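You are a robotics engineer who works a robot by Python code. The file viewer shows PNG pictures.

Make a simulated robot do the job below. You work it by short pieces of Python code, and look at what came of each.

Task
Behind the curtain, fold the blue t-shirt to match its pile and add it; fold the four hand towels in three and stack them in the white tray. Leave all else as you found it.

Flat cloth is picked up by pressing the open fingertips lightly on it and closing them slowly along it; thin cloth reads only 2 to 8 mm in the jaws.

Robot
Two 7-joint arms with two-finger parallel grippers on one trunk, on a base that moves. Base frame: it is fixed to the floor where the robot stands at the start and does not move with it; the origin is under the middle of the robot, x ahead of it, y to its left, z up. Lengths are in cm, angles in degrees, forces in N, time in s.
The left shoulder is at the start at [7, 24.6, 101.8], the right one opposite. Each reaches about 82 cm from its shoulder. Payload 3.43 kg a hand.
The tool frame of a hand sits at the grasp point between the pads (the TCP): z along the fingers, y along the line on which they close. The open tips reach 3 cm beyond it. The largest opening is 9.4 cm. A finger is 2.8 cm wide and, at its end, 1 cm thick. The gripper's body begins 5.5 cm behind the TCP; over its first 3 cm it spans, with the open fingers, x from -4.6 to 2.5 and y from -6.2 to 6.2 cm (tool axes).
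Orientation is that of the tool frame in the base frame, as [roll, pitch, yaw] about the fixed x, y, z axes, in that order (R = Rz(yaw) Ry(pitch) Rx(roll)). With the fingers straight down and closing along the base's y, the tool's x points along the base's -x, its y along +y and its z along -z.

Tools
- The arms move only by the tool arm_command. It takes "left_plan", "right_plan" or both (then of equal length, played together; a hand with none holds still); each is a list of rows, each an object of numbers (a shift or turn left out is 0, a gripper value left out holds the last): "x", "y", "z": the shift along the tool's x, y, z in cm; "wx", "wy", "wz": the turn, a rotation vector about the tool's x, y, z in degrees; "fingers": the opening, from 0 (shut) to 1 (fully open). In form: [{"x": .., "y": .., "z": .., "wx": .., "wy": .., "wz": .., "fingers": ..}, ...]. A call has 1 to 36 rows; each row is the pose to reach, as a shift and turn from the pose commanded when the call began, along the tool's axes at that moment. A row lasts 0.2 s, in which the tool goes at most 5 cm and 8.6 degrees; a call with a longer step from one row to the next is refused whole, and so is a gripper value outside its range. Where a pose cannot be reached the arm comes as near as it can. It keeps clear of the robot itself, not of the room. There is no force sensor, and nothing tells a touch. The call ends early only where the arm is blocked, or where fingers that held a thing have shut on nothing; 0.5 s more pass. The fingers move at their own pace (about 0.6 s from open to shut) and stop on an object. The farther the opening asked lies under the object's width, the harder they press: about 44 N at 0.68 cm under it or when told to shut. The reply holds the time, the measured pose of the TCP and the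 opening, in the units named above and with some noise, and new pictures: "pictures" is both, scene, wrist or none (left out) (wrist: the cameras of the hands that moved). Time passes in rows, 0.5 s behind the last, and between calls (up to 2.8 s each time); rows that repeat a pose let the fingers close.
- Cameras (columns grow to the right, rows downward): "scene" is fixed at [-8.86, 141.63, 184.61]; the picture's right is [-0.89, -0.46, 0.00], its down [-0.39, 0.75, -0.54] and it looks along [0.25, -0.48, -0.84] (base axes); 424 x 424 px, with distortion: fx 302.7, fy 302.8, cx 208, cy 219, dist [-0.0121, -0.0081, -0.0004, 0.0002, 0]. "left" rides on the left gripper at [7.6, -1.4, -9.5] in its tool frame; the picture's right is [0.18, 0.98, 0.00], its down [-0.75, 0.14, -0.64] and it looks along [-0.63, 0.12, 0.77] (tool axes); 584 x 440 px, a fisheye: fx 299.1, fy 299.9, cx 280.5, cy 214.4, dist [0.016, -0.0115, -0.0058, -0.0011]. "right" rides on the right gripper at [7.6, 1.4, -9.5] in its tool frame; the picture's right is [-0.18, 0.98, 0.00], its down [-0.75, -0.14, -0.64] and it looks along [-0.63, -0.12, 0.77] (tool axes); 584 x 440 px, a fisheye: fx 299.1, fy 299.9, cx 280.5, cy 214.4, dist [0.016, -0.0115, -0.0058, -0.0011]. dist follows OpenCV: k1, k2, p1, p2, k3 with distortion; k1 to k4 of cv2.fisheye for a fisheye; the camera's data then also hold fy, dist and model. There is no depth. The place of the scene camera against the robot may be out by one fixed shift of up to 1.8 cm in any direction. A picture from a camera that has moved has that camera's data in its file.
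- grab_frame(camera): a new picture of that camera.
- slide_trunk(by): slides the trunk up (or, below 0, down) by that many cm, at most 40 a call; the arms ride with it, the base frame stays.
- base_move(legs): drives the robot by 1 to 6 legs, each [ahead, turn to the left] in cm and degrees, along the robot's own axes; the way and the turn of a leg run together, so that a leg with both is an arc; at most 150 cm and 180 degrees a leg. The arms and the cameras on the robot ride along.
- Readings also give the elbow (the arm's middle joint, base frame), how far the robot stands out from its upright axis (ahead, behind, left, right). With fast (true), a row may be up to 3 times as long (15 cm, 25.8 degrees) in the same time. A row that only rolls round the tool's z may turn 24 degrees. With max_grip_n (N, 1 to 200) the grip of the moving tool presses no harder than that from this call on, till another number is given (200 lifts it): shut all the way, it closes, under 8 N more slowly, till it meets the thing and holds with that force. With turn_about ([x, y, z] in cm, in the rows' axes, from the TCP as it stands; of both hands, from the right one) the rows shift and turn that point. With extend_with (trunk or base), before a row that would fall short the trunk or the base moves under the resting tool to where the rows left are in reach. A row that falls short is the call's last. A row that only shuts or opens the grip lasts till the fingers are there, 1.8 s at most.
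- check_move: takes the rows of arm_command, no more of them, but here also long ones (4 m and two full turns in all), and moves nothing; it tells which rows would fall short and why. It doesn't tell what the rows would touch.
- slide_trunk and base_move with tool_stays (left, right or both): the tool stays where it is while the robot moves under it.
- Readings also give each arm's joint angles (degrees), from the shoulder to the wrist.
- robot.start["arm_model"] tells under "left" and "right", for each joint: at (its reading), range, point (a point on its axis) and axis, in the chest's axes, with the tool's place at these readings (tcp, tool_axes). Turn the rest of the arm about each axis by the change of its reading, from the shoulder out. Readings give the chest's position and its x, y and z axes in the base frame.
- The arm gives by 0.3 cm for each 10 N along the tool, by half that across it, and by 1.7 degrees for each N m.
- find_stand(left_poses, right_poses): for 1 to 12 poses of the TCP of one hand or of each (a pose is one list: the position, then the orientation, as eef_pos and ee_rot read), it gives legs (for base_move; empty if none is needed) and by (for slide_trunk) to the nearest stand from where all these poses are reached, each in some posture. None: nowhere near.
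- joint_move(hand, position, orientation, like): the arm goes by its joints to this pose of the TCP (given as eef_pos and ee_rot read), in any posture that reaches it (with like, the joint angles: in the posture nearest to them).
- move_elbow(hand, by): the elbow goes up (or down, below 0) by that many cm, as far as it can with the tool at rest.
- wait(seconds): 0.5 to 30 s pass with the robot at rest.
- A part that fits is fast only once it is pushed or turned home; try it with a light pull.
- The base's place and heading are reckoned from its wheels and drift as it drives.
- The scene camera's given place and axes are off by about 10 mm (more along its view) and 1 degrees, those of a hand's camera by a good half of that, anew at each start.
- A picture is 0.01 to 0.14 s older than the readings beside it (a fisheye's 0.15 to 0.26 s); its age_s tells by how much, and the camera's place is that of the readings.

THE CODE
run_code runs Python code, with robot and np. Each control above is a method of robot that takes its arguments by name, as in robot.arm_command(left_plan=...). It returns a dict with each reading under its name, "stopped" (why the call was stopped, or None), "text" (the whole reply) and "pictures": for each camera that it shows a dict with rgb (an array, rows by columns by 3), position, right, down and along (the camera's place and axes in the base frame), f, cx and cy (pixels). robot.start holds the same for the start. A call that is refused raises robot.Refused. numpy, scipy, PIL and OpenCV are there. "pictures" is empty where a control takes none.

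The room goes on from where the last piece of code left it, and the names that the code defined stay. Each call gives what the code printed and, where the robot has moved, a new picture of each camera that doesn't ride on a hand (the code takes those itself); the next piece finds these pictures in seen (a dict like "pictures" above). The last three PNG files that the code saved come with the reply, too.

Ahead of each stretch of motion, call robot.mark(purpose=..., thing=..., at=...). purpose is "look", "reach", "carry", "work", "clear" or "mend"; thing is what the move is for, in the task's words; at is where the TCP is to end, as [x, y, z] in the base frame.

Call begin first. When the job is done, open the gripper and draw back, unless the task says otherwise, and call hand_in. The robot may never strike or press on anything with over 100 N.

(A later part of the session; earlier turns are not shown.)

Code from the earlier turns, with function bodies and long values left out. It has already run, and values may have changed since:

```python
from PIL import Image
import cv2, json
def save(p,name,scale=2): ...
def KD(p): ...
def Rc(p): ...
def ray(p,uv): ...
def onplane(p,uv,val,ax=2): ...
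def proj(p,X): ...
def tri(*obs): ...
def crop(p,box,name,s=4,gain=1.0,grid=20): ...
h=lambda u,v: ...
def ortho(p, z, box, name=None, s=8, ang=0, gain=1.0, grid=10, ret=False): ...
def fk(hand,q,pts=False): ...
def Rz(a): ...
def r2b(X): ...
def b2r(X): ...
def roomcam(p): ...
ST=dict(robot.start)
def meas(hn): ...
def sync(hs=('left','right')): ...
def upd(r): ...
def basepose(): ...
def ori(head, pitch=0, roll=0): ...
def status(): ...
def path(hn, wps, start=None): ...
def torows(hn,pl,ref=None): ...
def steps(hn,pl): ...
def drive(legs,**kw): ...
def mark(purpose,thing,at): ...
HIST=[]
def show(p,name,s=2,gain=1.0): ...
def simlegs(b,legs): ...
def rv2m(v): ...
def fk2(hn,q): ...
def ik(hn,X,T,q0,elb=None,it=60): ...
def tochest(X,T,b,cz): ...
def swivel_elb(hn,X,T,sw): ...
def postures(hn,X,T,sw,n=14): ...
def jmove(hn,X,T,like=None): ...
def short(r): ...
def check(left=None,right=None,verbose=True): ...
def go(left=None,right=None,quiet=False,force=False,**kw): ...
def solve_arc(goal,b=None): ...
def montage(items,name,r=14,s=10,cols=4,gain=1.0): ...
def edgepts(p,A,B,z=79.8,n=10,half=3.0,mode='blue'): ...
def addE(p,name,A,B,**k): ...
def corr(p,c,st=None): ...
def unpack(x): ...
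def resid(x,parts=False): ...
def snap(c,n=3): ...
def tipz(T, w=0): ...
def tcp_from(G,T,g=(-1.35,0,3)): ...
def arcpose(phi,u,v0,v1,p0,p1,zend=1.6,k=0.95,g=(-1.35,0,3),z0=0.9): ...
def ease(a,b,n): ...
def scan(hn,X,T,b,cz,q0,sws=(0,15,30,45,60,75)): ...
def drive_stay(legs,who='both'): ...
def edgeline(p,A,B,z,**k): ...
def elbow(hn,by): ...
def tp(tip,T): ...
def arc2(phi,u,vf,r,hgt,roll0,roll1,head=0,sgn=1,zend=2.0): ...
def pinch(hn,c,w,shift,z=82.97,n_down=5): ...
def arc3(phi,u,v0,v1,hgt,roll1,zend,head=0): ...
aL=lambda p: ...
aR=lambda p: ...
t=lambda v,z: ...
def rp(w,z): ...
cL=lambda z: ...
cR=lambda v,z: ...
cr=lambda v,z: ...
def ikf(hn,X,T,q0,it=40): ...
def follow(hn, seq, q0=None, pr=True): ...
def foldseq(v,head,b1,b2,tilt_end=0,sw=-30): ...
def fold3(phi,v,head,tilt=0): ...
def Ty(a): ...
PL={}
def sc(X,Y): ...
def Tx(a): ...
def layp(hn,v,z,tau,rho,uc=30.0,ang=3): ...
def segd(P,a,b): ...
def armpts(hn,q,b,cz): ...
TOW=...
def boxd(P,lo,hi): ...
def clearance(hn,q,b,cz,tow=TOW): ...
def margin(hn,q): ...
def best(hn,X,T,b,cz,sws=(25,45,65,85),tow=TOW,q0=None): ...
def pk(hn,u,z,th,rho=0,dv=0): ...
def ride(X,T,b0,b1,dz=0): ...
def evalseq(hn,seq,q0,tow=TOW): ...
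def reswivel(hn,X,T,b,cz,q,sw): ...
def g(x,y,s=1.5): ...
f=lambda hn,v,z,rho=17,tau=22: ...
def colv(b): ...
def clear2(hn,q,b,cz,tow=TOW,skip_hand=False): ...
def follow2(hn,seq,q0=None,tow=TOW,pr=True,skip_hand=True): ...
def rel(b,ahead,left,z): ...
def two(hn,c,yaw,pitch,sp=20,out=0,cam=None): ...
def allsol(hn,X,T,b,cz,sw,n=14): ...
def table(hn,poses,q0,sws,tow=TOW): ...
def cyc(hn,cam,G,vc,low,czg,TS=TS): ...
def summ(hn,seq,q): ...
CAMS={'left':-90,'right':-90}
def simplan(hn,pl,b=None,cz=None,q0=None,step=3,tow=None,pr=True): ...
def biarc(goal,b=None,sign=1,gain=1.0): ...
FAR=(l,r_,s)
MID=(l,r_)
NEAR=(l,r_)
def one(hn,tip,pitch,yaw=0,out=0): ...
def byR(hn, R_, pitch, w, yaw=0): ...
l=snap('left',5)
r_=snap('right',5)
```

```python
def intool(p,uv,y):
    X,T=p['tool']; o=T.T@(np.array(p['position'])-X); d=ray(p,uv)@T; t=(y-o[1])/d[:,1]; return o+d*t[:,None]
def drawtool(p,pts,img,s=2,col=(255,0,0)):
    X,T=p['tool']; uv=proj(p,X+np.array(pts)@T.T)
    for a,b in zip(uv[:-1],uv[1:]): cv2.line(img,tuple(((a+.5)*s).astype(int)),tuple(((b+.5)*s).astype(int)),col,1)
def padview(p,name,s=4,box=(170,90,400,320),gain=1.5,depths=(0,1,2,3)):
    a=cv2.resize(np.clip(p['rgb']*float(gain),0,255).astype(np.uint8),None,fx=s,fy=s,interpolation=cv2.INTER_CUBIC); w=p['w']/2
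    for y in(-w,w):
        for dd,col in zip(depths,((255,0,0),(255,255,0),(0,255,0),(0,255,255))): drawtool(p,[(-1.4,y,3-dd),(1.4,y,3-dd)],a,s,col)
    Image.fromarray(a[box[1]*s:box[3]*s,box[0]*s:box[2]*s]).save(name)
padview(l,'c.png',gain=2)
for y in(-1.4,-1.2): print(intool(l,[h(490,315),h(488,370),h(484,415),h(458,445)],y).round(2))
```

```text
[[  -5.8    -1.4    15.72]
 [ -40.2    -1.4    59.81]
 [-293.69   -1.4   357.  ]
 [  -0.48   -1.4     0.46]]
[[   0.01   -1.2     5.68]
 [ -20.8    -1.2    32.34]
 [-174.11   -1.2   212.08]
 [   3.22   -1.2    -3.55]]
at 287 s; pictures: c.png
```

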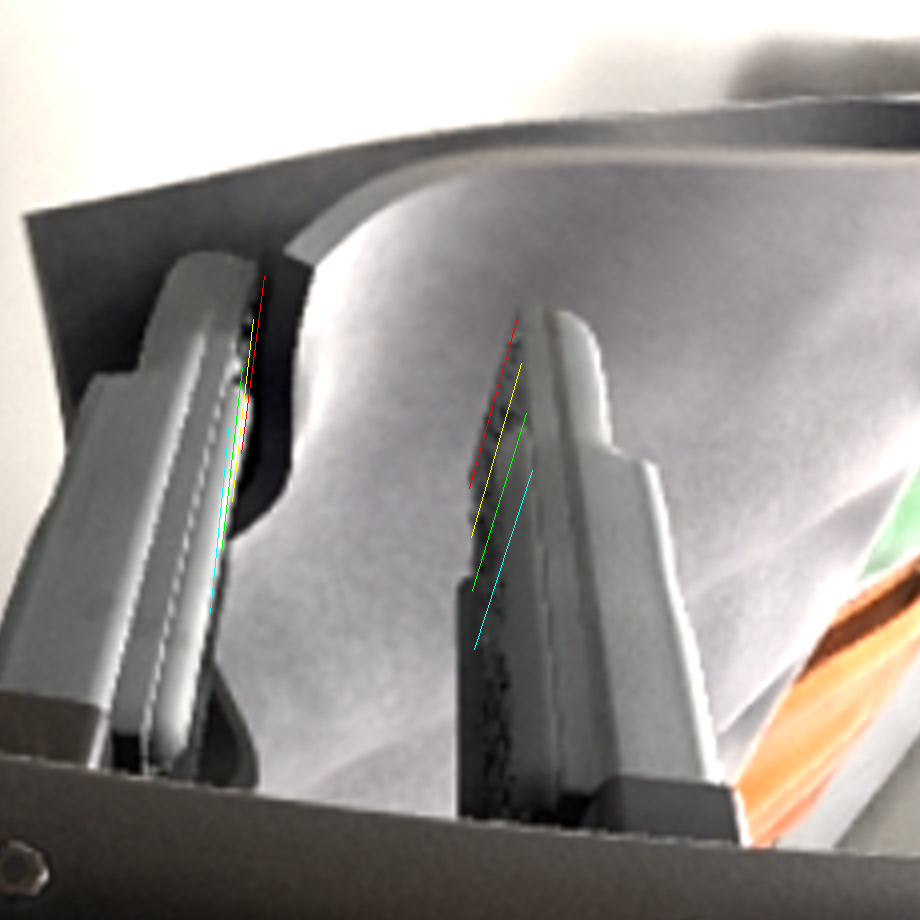

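```python
def attool(p,uv,val,ax=0):
    X,T=p['tool']; o=T.T@(np.array(p['position'])-X); d=ray(p,uv)@T; t=(val-o[ax])/d[:,ax]; return o+d*t[:,None]
for x in(2.0,2.3,2.6): print(attool(l,[(244.5,154.5)],x).round(2))
s=snap('scene',6); crop(s,(115,140,195,220),'c.png',s=10,gain=1.6)
```

```text
[[ 2.   -1.17  2.48]]
[[ 2.3  -1.16  1.95]]
[[ 2.6  -1.14  1.42]]
at 288 s; pictures: c.png
```

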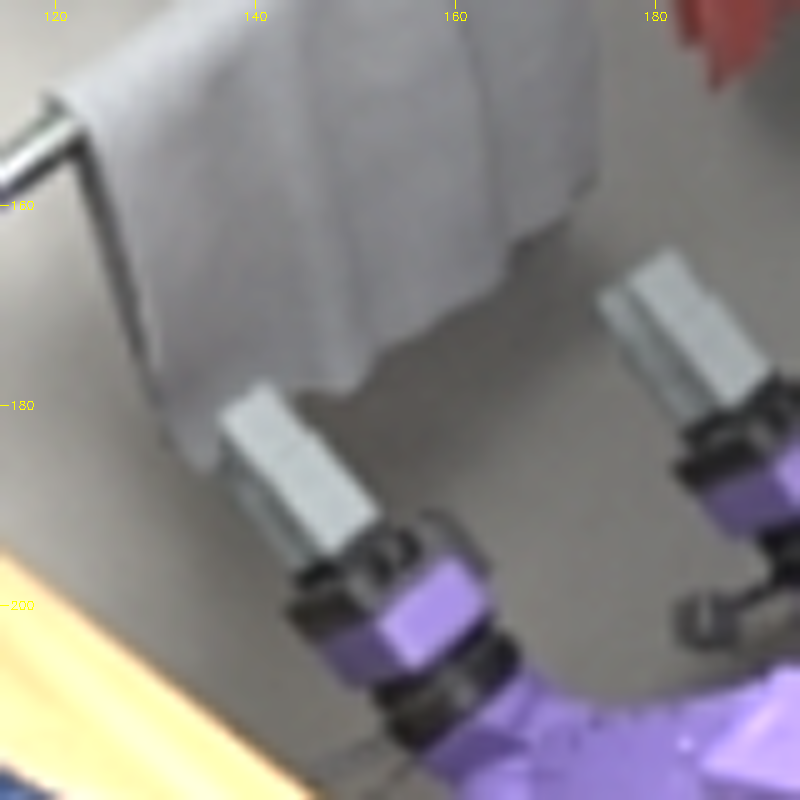

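```python
PL['left']=path('left',[(5,*byR('left',(38.3,91.4,80.2),128,0.3),0),(2,None,None,0),(4,*one('left',(32,92,80.5),125),0)])
PL['right']=path('right',[(11,*one('right',(32.5,71.5,76),127),3.2)])
go(PL['left'],None)
l=snap('left',5); r_=snap('right',5)
show(l,'l.png',1.5,1.5); show(r_,'r.png',2,1.3)
```

```text
t 291.7 stopped None base [-33.3   61.31  15.8 ] chest z 87.34 out [72.0, 27.0, 31.0, 31.0]
  left [29.5  91.96 78.74] err [-0.05 -0.04 -0.04] rot err 0.1 w 0.3 elbow [-5.58 90.54 95.2 ] q [ 112.   -8.    5.   81. -148. -116.  130.]
  right [30.59 71.46 74.14] err [-0.01 -0.04 -0.05] rot err 0.1 w 3.1 elbow [ 4.49 55.32 90.1 ] q [101. -15.  18.  74. -36. 139.   9.]
at 292 s; pictures: scene, l.png, r.png
```

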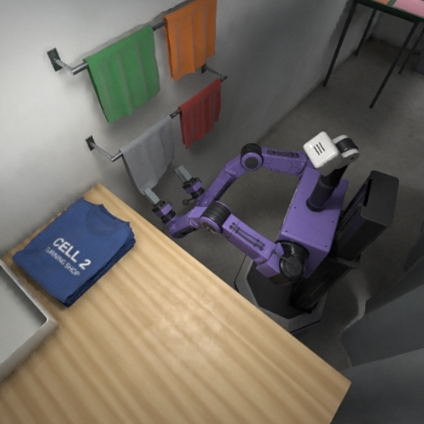

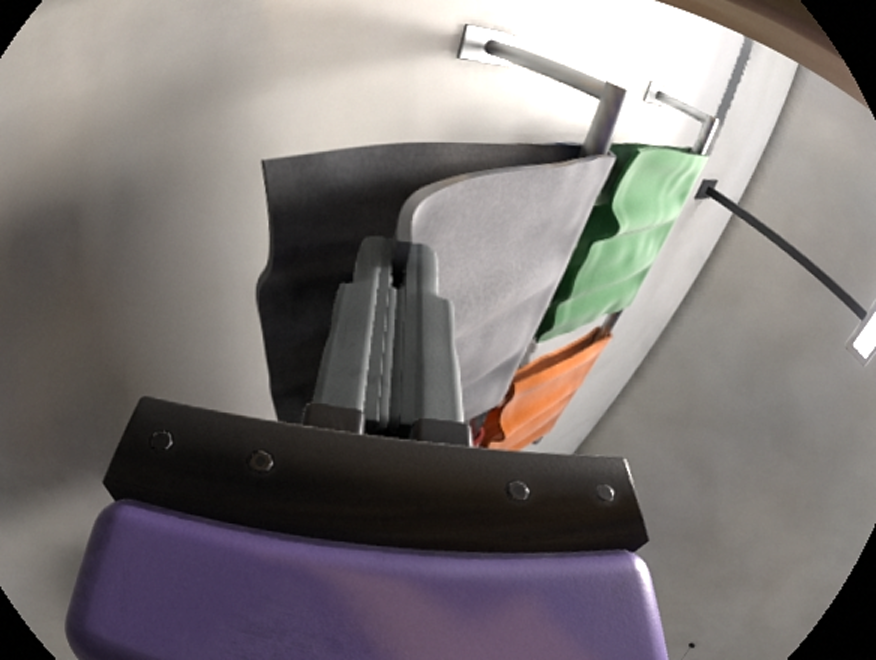

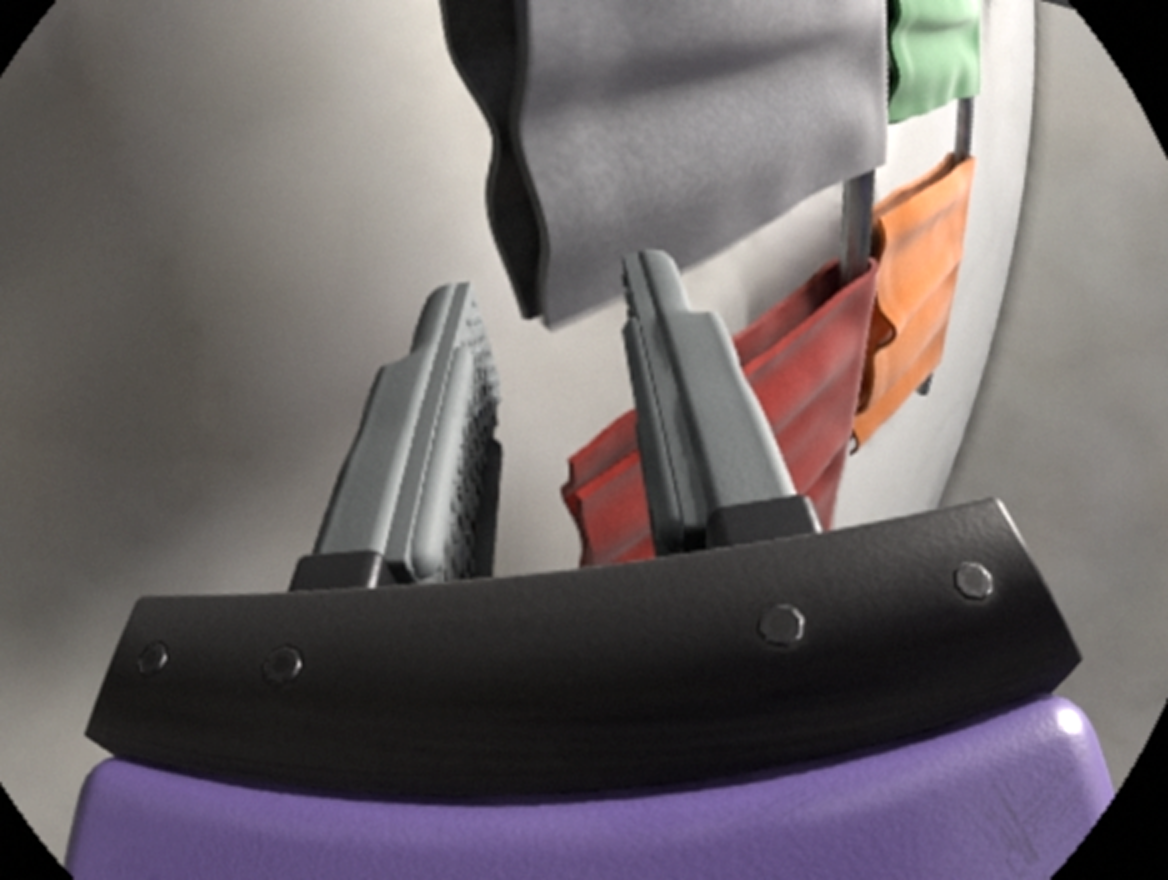

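```python
rp=HIST[-4]; print(rp['cam'],rp['t'])
for p in HIST[-7:]: print(p['cam'],p['t'],np.round(p['position'],1))
rp=[p for p in HIST if p['cam']=='right'][-2]
print('front R corner',tri((NEAR[1],h(577,267)),(rp,g(406,243)),(FAR[1],g(115,221))))
print('back R corner',tri((NEAR[1],h(566,269)),(rp,g(397,243))))
print('pinch pt',tri((NEAR[1],h(546,100)),(rp,g(376,112))))
ortho(r_,78.3,(30,44,64,82),'or.png',s=40,gain=1.8,grid=1); crop(r_,(200,0,340,190),'c.png',s=5,gain=2.2)
```

```text
right 287.1
left 284.5 [21.9 99.5 66.1]
right 284.5 [21.8 77.3 68.6]
left 287.1 [ 27.9 100.2  72.5]
right 287.1 [23.1 78.2 70. ]
scene 287.1 [-39.8 134.5 182.6]
left 291.7 [ 22.  100.8  72.5]
right 291.7 [23.1 78.2 70. ]
front R corner (array([37.47, 68.85, 78.21]), array([0.06, 0.04, 0.05]))
back R corner (array([38.48, 68.39, 78.36]), array([0.06, 0.06]))
pinch pt (array([37.42, 74.51, 78.23]), array([0.07, 0.07]))
at 292 s; pictures: or.png, c.png
```

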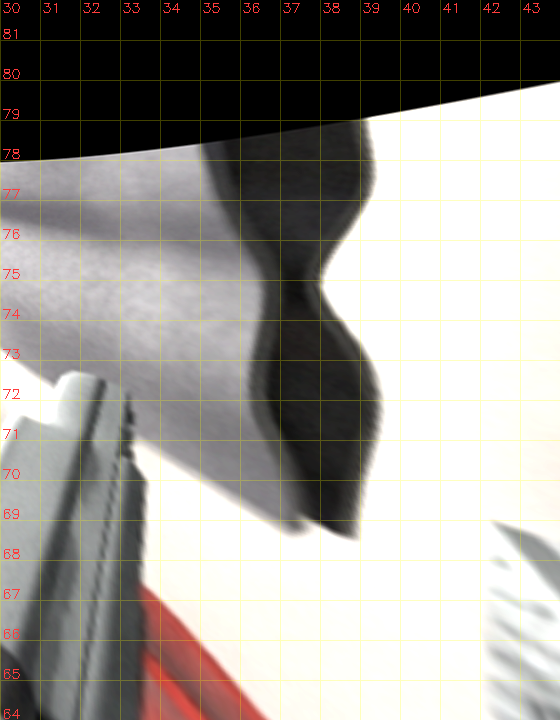

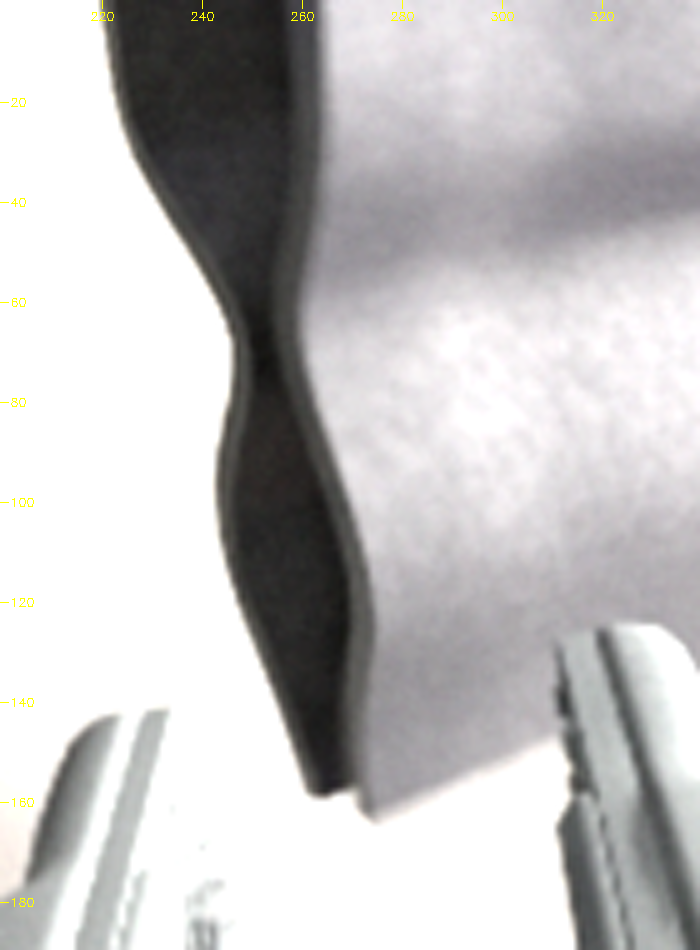

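```python
PL['right']=path('right',[(4,*byR('right',(38.1,71.5,77.2),129,3.8),3.8),(3,*byR('right',(38.3,71.5,78.7),129,3.8),3.8),(2,*byR('right',(38.7,71.5,79.7),129,3.8),3.8)])
go(None,PL['right'])
r_=snap('right',5); padview(r_,'c.png',gain=1.6,box=(170,40,400,300))
```

```text
t 294.5 stopped None base [-33.3   61.31  15.8 ] chest z 87.33 out [73.0, 27.0, 31.0, 31.0]
  left [29.5  91.96 78.69] err [-0.05 -0.04 -0.09] rot err 0.2 w 0.3 elbow [-5.56 90.45 95.2 ] q [ 112.   -8.    5.   81. -148. -116.  130.]
  right [35.12 71.51 79.23] err [-0.05  0.01 -0.06] rot err 0.2 w 3.8 elbow [ 5.61 53.22 91.2 ] q [103. -10.  22.  68. -35. 126.  13.]
at 295 s; pictures: scene, c.png
```

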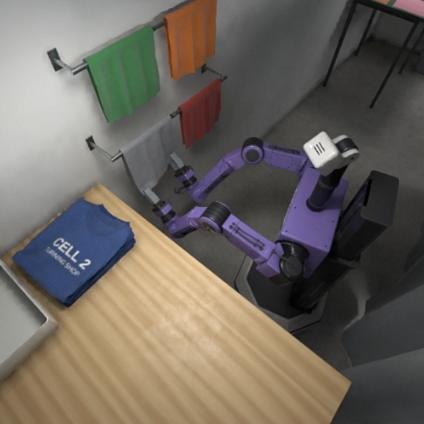

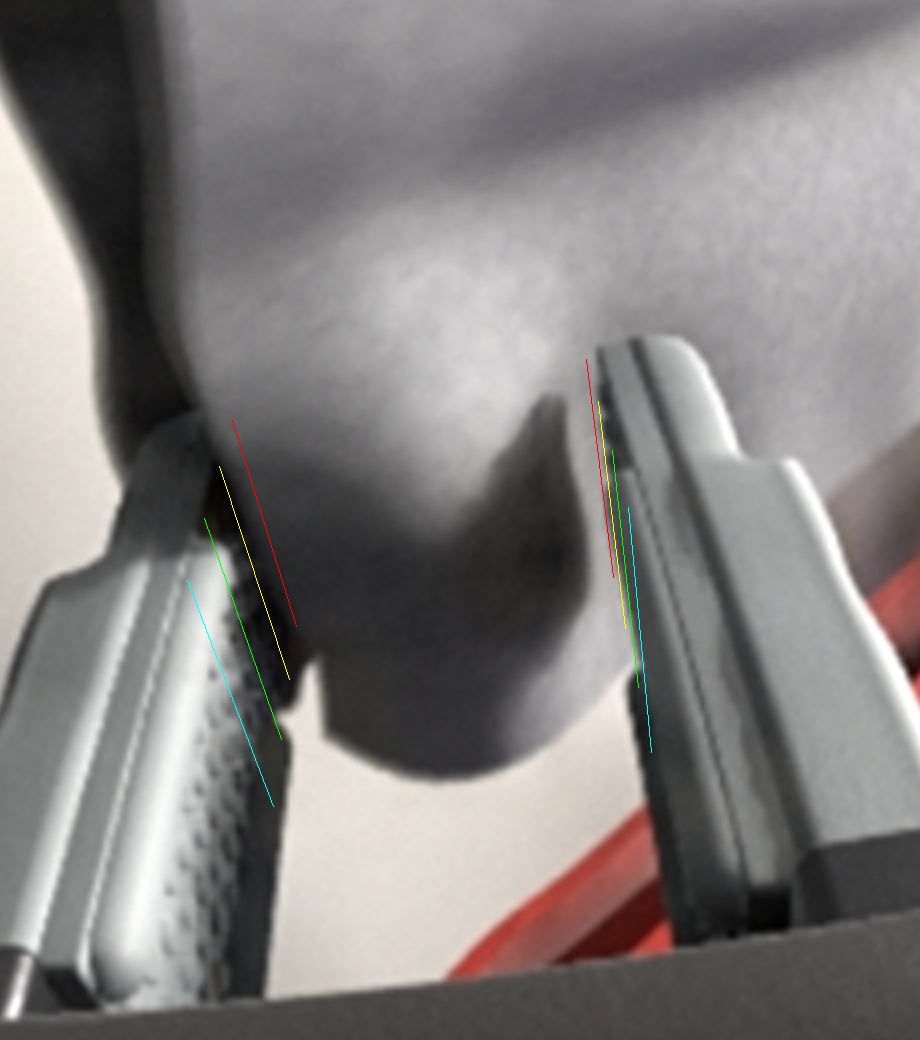

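```python
pts=[(170+x/4,40+y/4) for x,y in((315,655),(325,740),(400,775),(480,775),(560,725),(635,660))]
X,T=r_['tool']
for x in(-2.4,-2.8):
    A=attool(r_,pts,x); print(A.round(2)); print((X+A@T.T).round(1))
show(r_,'r.png',2,1.6); l=snap('left',5); show(l,'l.png',2,1.6)
```

```text
[[-2.4  -1.95  3.67]
 [-2.4  -1.71  2.  ]
 [-2.4  -0.8   1.23]
 [-2.4   0.1   1.05]
 [-2.4   1.05  1.67]
 [-2.4   2.04  2.62]]
[[39.2 69.1 80. ]
 [37.7 69.1 79.2]
 [36.6 69.1 79.4]
 [35.9 69.1 80. ]
 [35.8 69.1 81.1]
 [35.9 69.1 82.5]]
[[-2.8  -2.09  4.2 ]
 [-2.8  -1.84  2.46]
 [-2.8  -0.89  1.65]
 [-2.8   0.05  1.47]
 [-2.8   1.04  2.12]
 [-2.8   2.08  3.11]]
[[39.7 68.7 80.3]
 [38.2 68.7 79.4]
 [37.  68.7 79.6]
 [36.2 68.7 80.2]
 [36.1 68.7 81.4]
 [36.2 68.7 82.8]]
at 296 s; pictures: r.png, l.png
```

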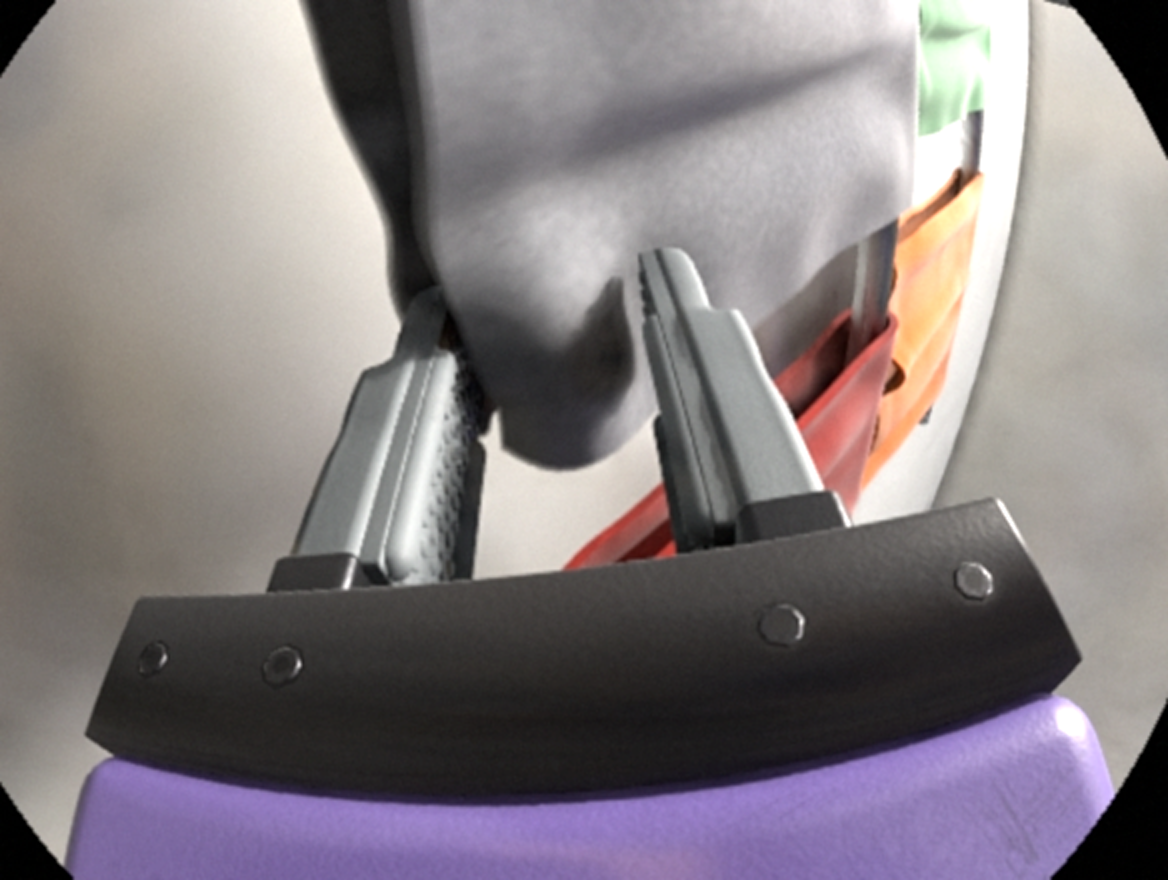

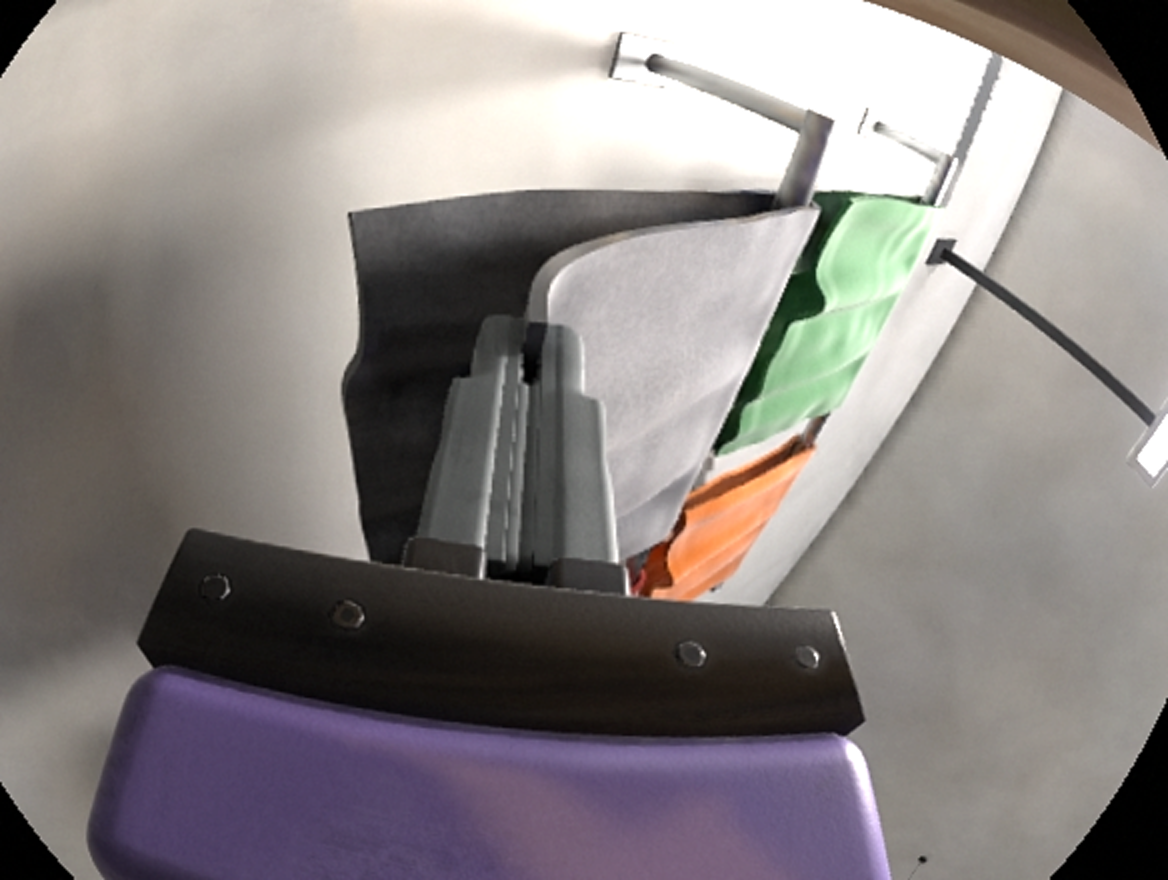

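```python
PL['right']=path('right',[(2,*byR('right',(39.0,71.5,78.8),129,3.8),3.8),(2,*byR('right',(39.9,71.5,78.8),129,3.8),3.8)])
go(None,PL['right'])
r_=snap('right',5); padview(r_,'c.png',gain=1.6,box=(170,40,400,300))
```

```text
t 296.8 stopped None base [-33.3   61.31  15.8 ] chest z 87.33 out [74.0, 27.0, 31.0, 31.0]
  left [29.51 91.96 78.69] err [-0.04 -0.04 -0.09] rot err 0.2 w 0.3 elbow [-5.56 90.45 95.2 ] q [ 112.   -8.    5.   81. -148. -116.  130.]
  right [36.31 71.44 78.34] err [-0.06 -0.06 -0.05] rot err 0.2 w 3.8 elbow [ 5.85 53.07 89.7 ] q [100.  -9.  22.  63. -35. 123.  14.]
at 297 s; pictures: scene, c.png
```

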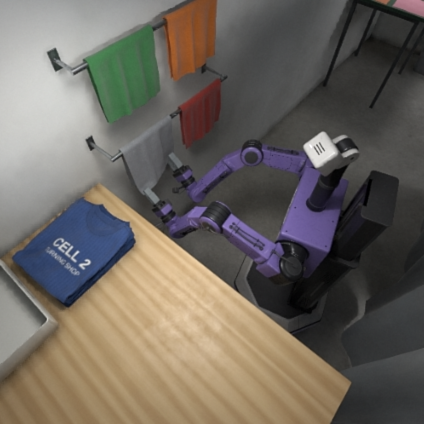

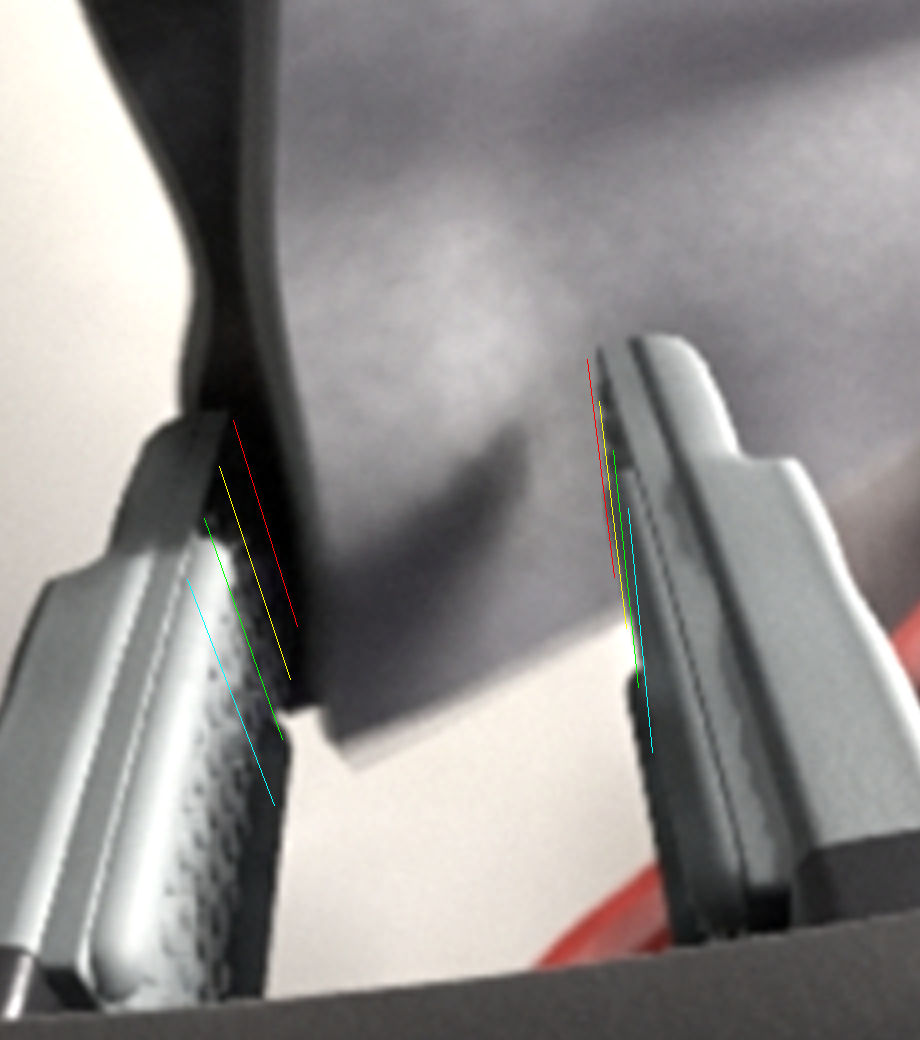

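```python
pts=[(170+x/4,40+y/4) for x,y in((258,200),(270,330),(295,450),(315,580),(322,700),(345,755))]
X,T=r_['tool']
for z in(78.0,78.5,79.0):
    A=onplane(r_,pts,z); print(z); print(np.c_[A,(A-X)@T].round(1))
```

```text
78.0
[[36.6 75.9 78.   4.5 -0.4  0. ]
 [37.  74.8 78.   3.4 -0.7  0.3]
 [37.1 73.7 78.   2.2 -0.7  0.4]
 [37.4 72.2 78.   0.7 -1.   0.6]
 [38.1 70.3 78.  -1.1 -1.4  1.2]
 [37.9 69.6 78.  -1.8 -1.3  1. ]]
78.5
[[37.5 75.6 78.5  4.2 -0.6  1. ]
 [37.9 74.4 78.5  2.9 -0.9  1.3]
 [38.1 73.1 78.5  1.7 -1.   1.5]
 [38.4 71.4 78.5 -0.  -1.2  1.8]
 [39.2 69.4 78.5 -2.1 -1.7  2.3]
 [39.  68.6 78.5 -2.9 -1.6  2.2]]
79.0
[[38.5 75.4 79.   3.9 -0.8  2.1]
 [38.9 74.  79.   2.5 -1.1  2.4]
 [39.1 72.5 79.   1.1 -1.2  2.6]
 [39.5 70.7 79.  -0.7 -1.5  2.9]
 [40.3 68.4 79.  -3.  -2.   3.5]
 [40.1 67.5 79.  -3.9 -1.9  3.4]]
at 297 s; pictures: none, as the robot has not moved
```

```python
PL['right']=path('right',[(2,*byR('right',(39.9,71.5,79.1),129,4.6),4.6),(2,*byR('right',(39.6,71.5,79.9),129,3.6),3.6),(5,*byR('right',(39.2,71.5,80.3),129,0.3),0),(2,None,None,0),(4,*one('right',(32,71.0,80.5),125),0)])
go(None,PL['right'])
r_=snap('right',5); l=snap('left',3); s=snap('scene',5); show(r_,'r.png',2,1.5); crop(s,(105,110,215,220),'c.png',s=8,gain=1.6)
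```

```text
t 301.7 stopped None base [-33.3   61.31  15.8 ] chest z 87.33 out [72.0, 27.0, 31.0, 31.0]
  left [29.51 91.99 78.68] err [-0.03 -0.01 -0.1 ] rot err 0.2 w 0.3 elbow [-5.56 90.45 95.2 ] q [ 112.   -8.    5.   81. -148. -116.  130.]
  right [29.54 70.98 78.78] err [ 0.   -0.02  0.  ] rot err 0.2 w 0.3 elbow [ 3.88 54.45 95.3 ] q [112. -13.  21.  85. -33. 138.   9.]
at 302 s; pictures: scene, r.png, c.png
```

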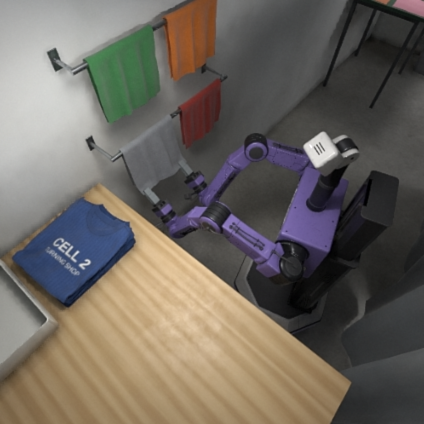

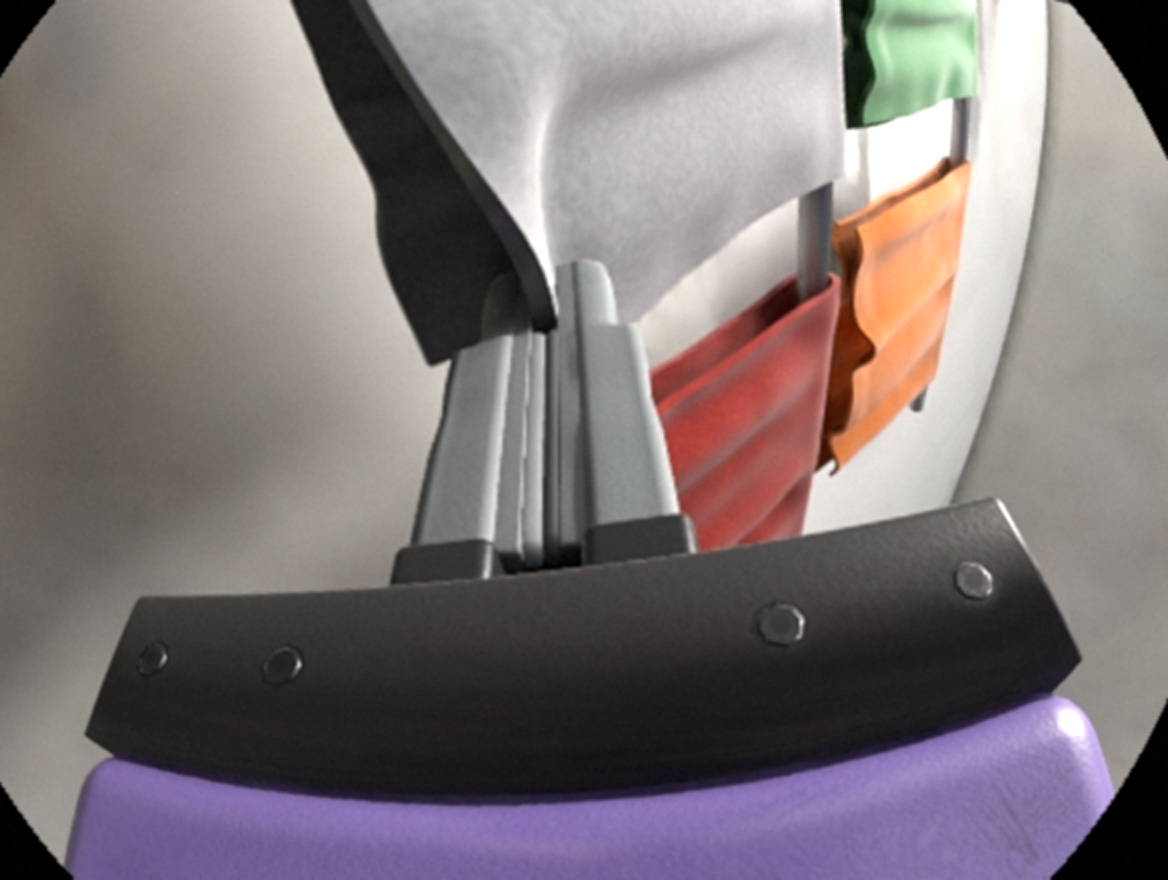

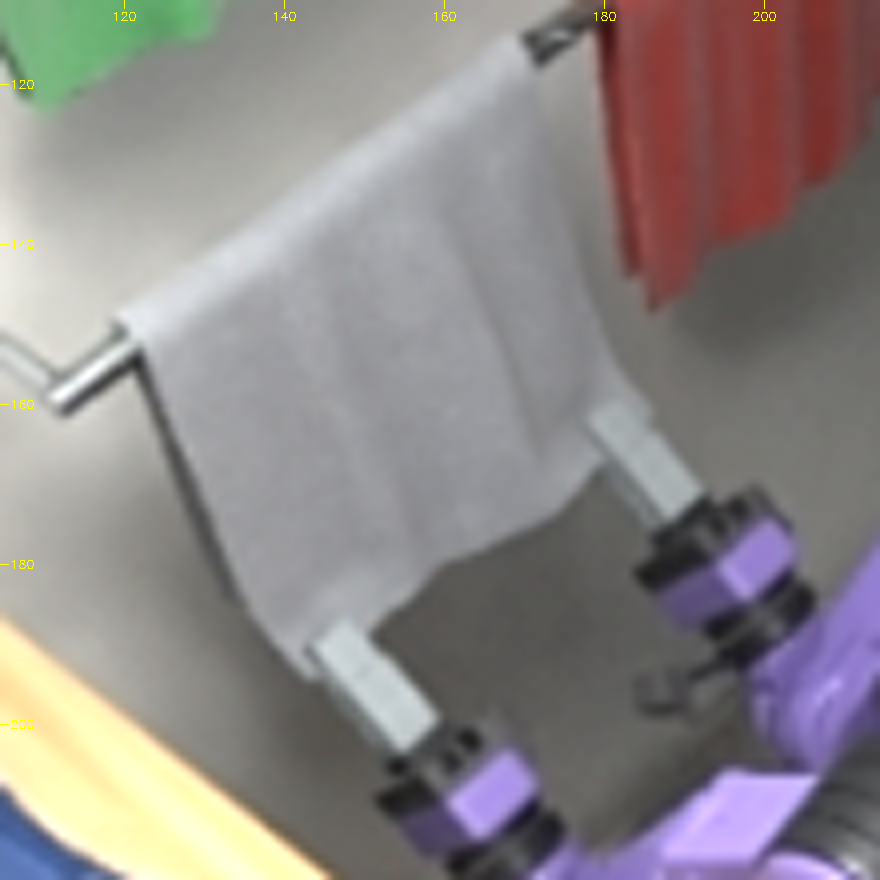

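```python
SP=21.3
def both(wps,sp=None):
    # wps: (n, centre, yaw, pitch, width)
    return [path(hn,[(n,*two(hn,c,yaw,pitch,sp or SP),w) for n,c,yaw,pitch,w in wps]) for hn in('left','right')]
def simboth(P2,step=4,tow=None):
    return {hn:simplan(hn,pl,step=step,tow=tow) for hn,pl in zip(('left','right'),P2)}
def camtrack(hn,pl,step=2):
    for X,T,w in pl[step-1::step]: print((X+T@[10.5 if hn=='right' else 11.5,0,-10.5]).round(1),end=' ')
    print()
TOW={k:v for k,v in TOW.items() if k!='grey'}
P2=both([(4,(26,78,80),5,118,0),(6,(17,77,88),9,88,0),(7,(8,75,96),12,48,0)])
print(check(*P2)); qs=simboth(P2,3); camtrack('left',P2[0])
b0=basepose(); cz=ST['chest position'][2]
for hn,pl in zip(('left','right'),P2):
    follow2(hn,[(pl[-1][0]+[0,0,37],pl[-1][1],b0,cz+37),(*two(hn,rel(b0,60,5,135),b0[2],65,SP),b0,cz+37)],qs[hn])
```

```text
left 17 rows, max step 2.7 cm 5.7 deg
right 17 rows, max step 2.6 cm 5.7 deg
every row is in reach
True
  l [27. 89. 80.] hd 16 q [ 120.   -5.   13.  100. -143. -123.  125.] e 0.0 m 18 cl 6.7 table elb [-7. 91. 99.]
  l [22. 88. 81.] hd 16 q [ 135.   -5.   16.  120. -140. -114.  119.] e 0.0 m 18 cl 9.3 table elb [-11.  90. 106.]
  l [17. 88. 87.] hd 16 q [ 158.   11.   24.  137. -145.  -85.   92.] e 0.0 m 7 cl 9.6 table elb [-21.  95. 113.]
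  l [12. 87. 90.] hd 16 q [ 153.   48.   50.  142. -118.  -76.   38.] e 0.0 m 2 cl 8.1 table elb [-28. 109. 105.]
  l [ 8. 86. 94.] hd 16 q [152.  53.  69. 136. -78. -85.  17.] e 0.0 m 8 cl 7.7 table elb [-29. 110. 104.]
  l [ 6. 85. 96.] hd 16 q [152.  50.  76. 127. -55. -95.  12.] e 0.0 m 17 cl 8.1 table elb [-29. 109. 105.]
  r [28. 68. 80.] hd 16 q [118.  -5.  26. 103. -45. 146.   3.] e 0.0 m 18 cl 20.5 red elb [ 5. 51. 98.]
  r [24. 67. 81.] hd 16 q [125.   5.  35. 120. -39. 138.   3.] e 0.0 m 24 cl 23.5 red elb [  5.  45. 102.]
  r [20. 67. 87.] hd 16 q [132.  23.  53. 134. -19. 122.  -5.] e 0.0 m 10 cl 24.8 red elb [  3.  36. 105.]
  r [16. 66. 90.] hd 16 q [134.  35.  72. 137.  10. 113. -18.] e 0.0 m 7 cl 26.5 red elb [  2.  31. 104.]
  r [13. 65. 94.] hd 16 q [136.  39.  87. 131.  38. 113. -32.] e 0.0 m 13 cl 28.0 red elb [  1.  29. 105.]
  r [10. 65. 96.] hd 16 q [137.  39.  93. 124.  51. 117. -42.] e 0.0 m 20 cl 28.8 red elb [  0.  29. 105.]
[ 16.5 100.9  73.1] [12.2 99.  73.7] [ 7.7 98.1 77.1] [ 3.7 97.5 82.8] [ 0.2 96.8 88.5] [-2.4 96.1 93.5] [-4.5 95.5 98.3] [ -5.9  94.9 102.9] 
  l [  6.  85. 133.] hd 16 q [152.  50.  76. 127. -55. -95.  12.] e 0.0 m 17 cl 32.7 curtain elb [-29. 109. 142.]
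  l [ 20.  93. 135.] hd 16 q [137.  47.  72. 113. -92. -80.   5.] e 0.0 m 31 cl 32.1 green elb [-24. 110. 140.]
  r [ 10.  65. 133.] hd 16 q [137.  39.  93. 124.  51. 117. -42.] e 0.0 m 20 cl 33.3 orange elb [  0.  29. 142.]
  r [ 26.  72. 135.] hd 16 q [126.  31.  85. 104.  32.  93. -40.] e 0.0 m 40 cl 26.6 green elb [  4.  34. 139.]
at 302 s; pictures: scene
```

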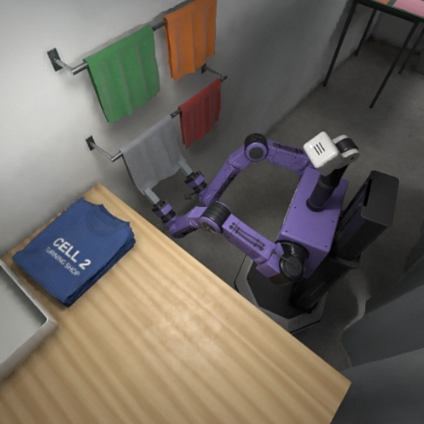

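```python
P2=both([(4,(27,78,80),5,116,0),(6,(19,77,84.5),9,76,0),(6,(8,75,94.5),12,40,0)])
print(check(*P2)); camtrack('left',P2[0])
mark('carry','grey hand towel: off the rail to the tray',[28.5,168,131])
go(*P2)
s0=snap('scene')
r=robot.slide_trunk(by=37); upd(r); sync(); status()
l=snap('left'); r_=snap('right'); s=snap('scene',5)
show(s0,'s0.png',1.5,1.3); show(l,'l.png',1.5,1.2); show(s,'s.png',2,1.3)
```

```text
left 16 rows, max step 3.0 cm 6.7 deg
right 16 rows, max step 2.9 cm 6.7 deg
every row is in reach
True
[ 16.9 100.9  73.3] [13.  99.  74.1] [ 9.  98.1 77.4] [ 5.6 97.5 82.4] [ 2.6 96.8 87.8] [-0.2 96.2 93. ] [-2.7 95.5 98.8] [ -5.1  94.9 104.8] 
t 306.0 stopped None base [-33.31  61.31  15.8 ] chest z 87.34 out [45.0, 27.0, 50.0, 47.0]
  left [ 3.88 84.94 96.79] err [-0.02 -0.07 -0.01] rot err 0.4 w 0.26 elbow [-31.62 106.38 109.1 ] q [166.  44.  59. 123. -45. -84.   1.]
  right [ 8.25 64.11 96.74] err [-0.07 -0.07 -0.06] rot err 0.3 w 0.3 elbow [ -1.53  28.2  106.81] q [144.  39.  84. 121.  66. 108. -41.]
t 311.0 stopped None base [-33.3   61.31  15.8 ] chest z 124.28 out [45.0, 27.0, 50.0, 47.0]
  left [  3.89  84.97 133.66] err [0. 0. 0.] rot err 0.0 w 0.26 elbow [-31.62 106.38 146.  ] q [166.  44.  60. 123. -45. -84.   1.]
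  right [  8.3   64.18 133.68] err [0. 0. 0.] rot err 0.0 w 0.3 elbow [ -1.48  28.42 143.8 ] q [144.  39.  84. 120.  65. 109. -41.]
at 311 s; pictures: scene, s0.png, l.png, s.png
```

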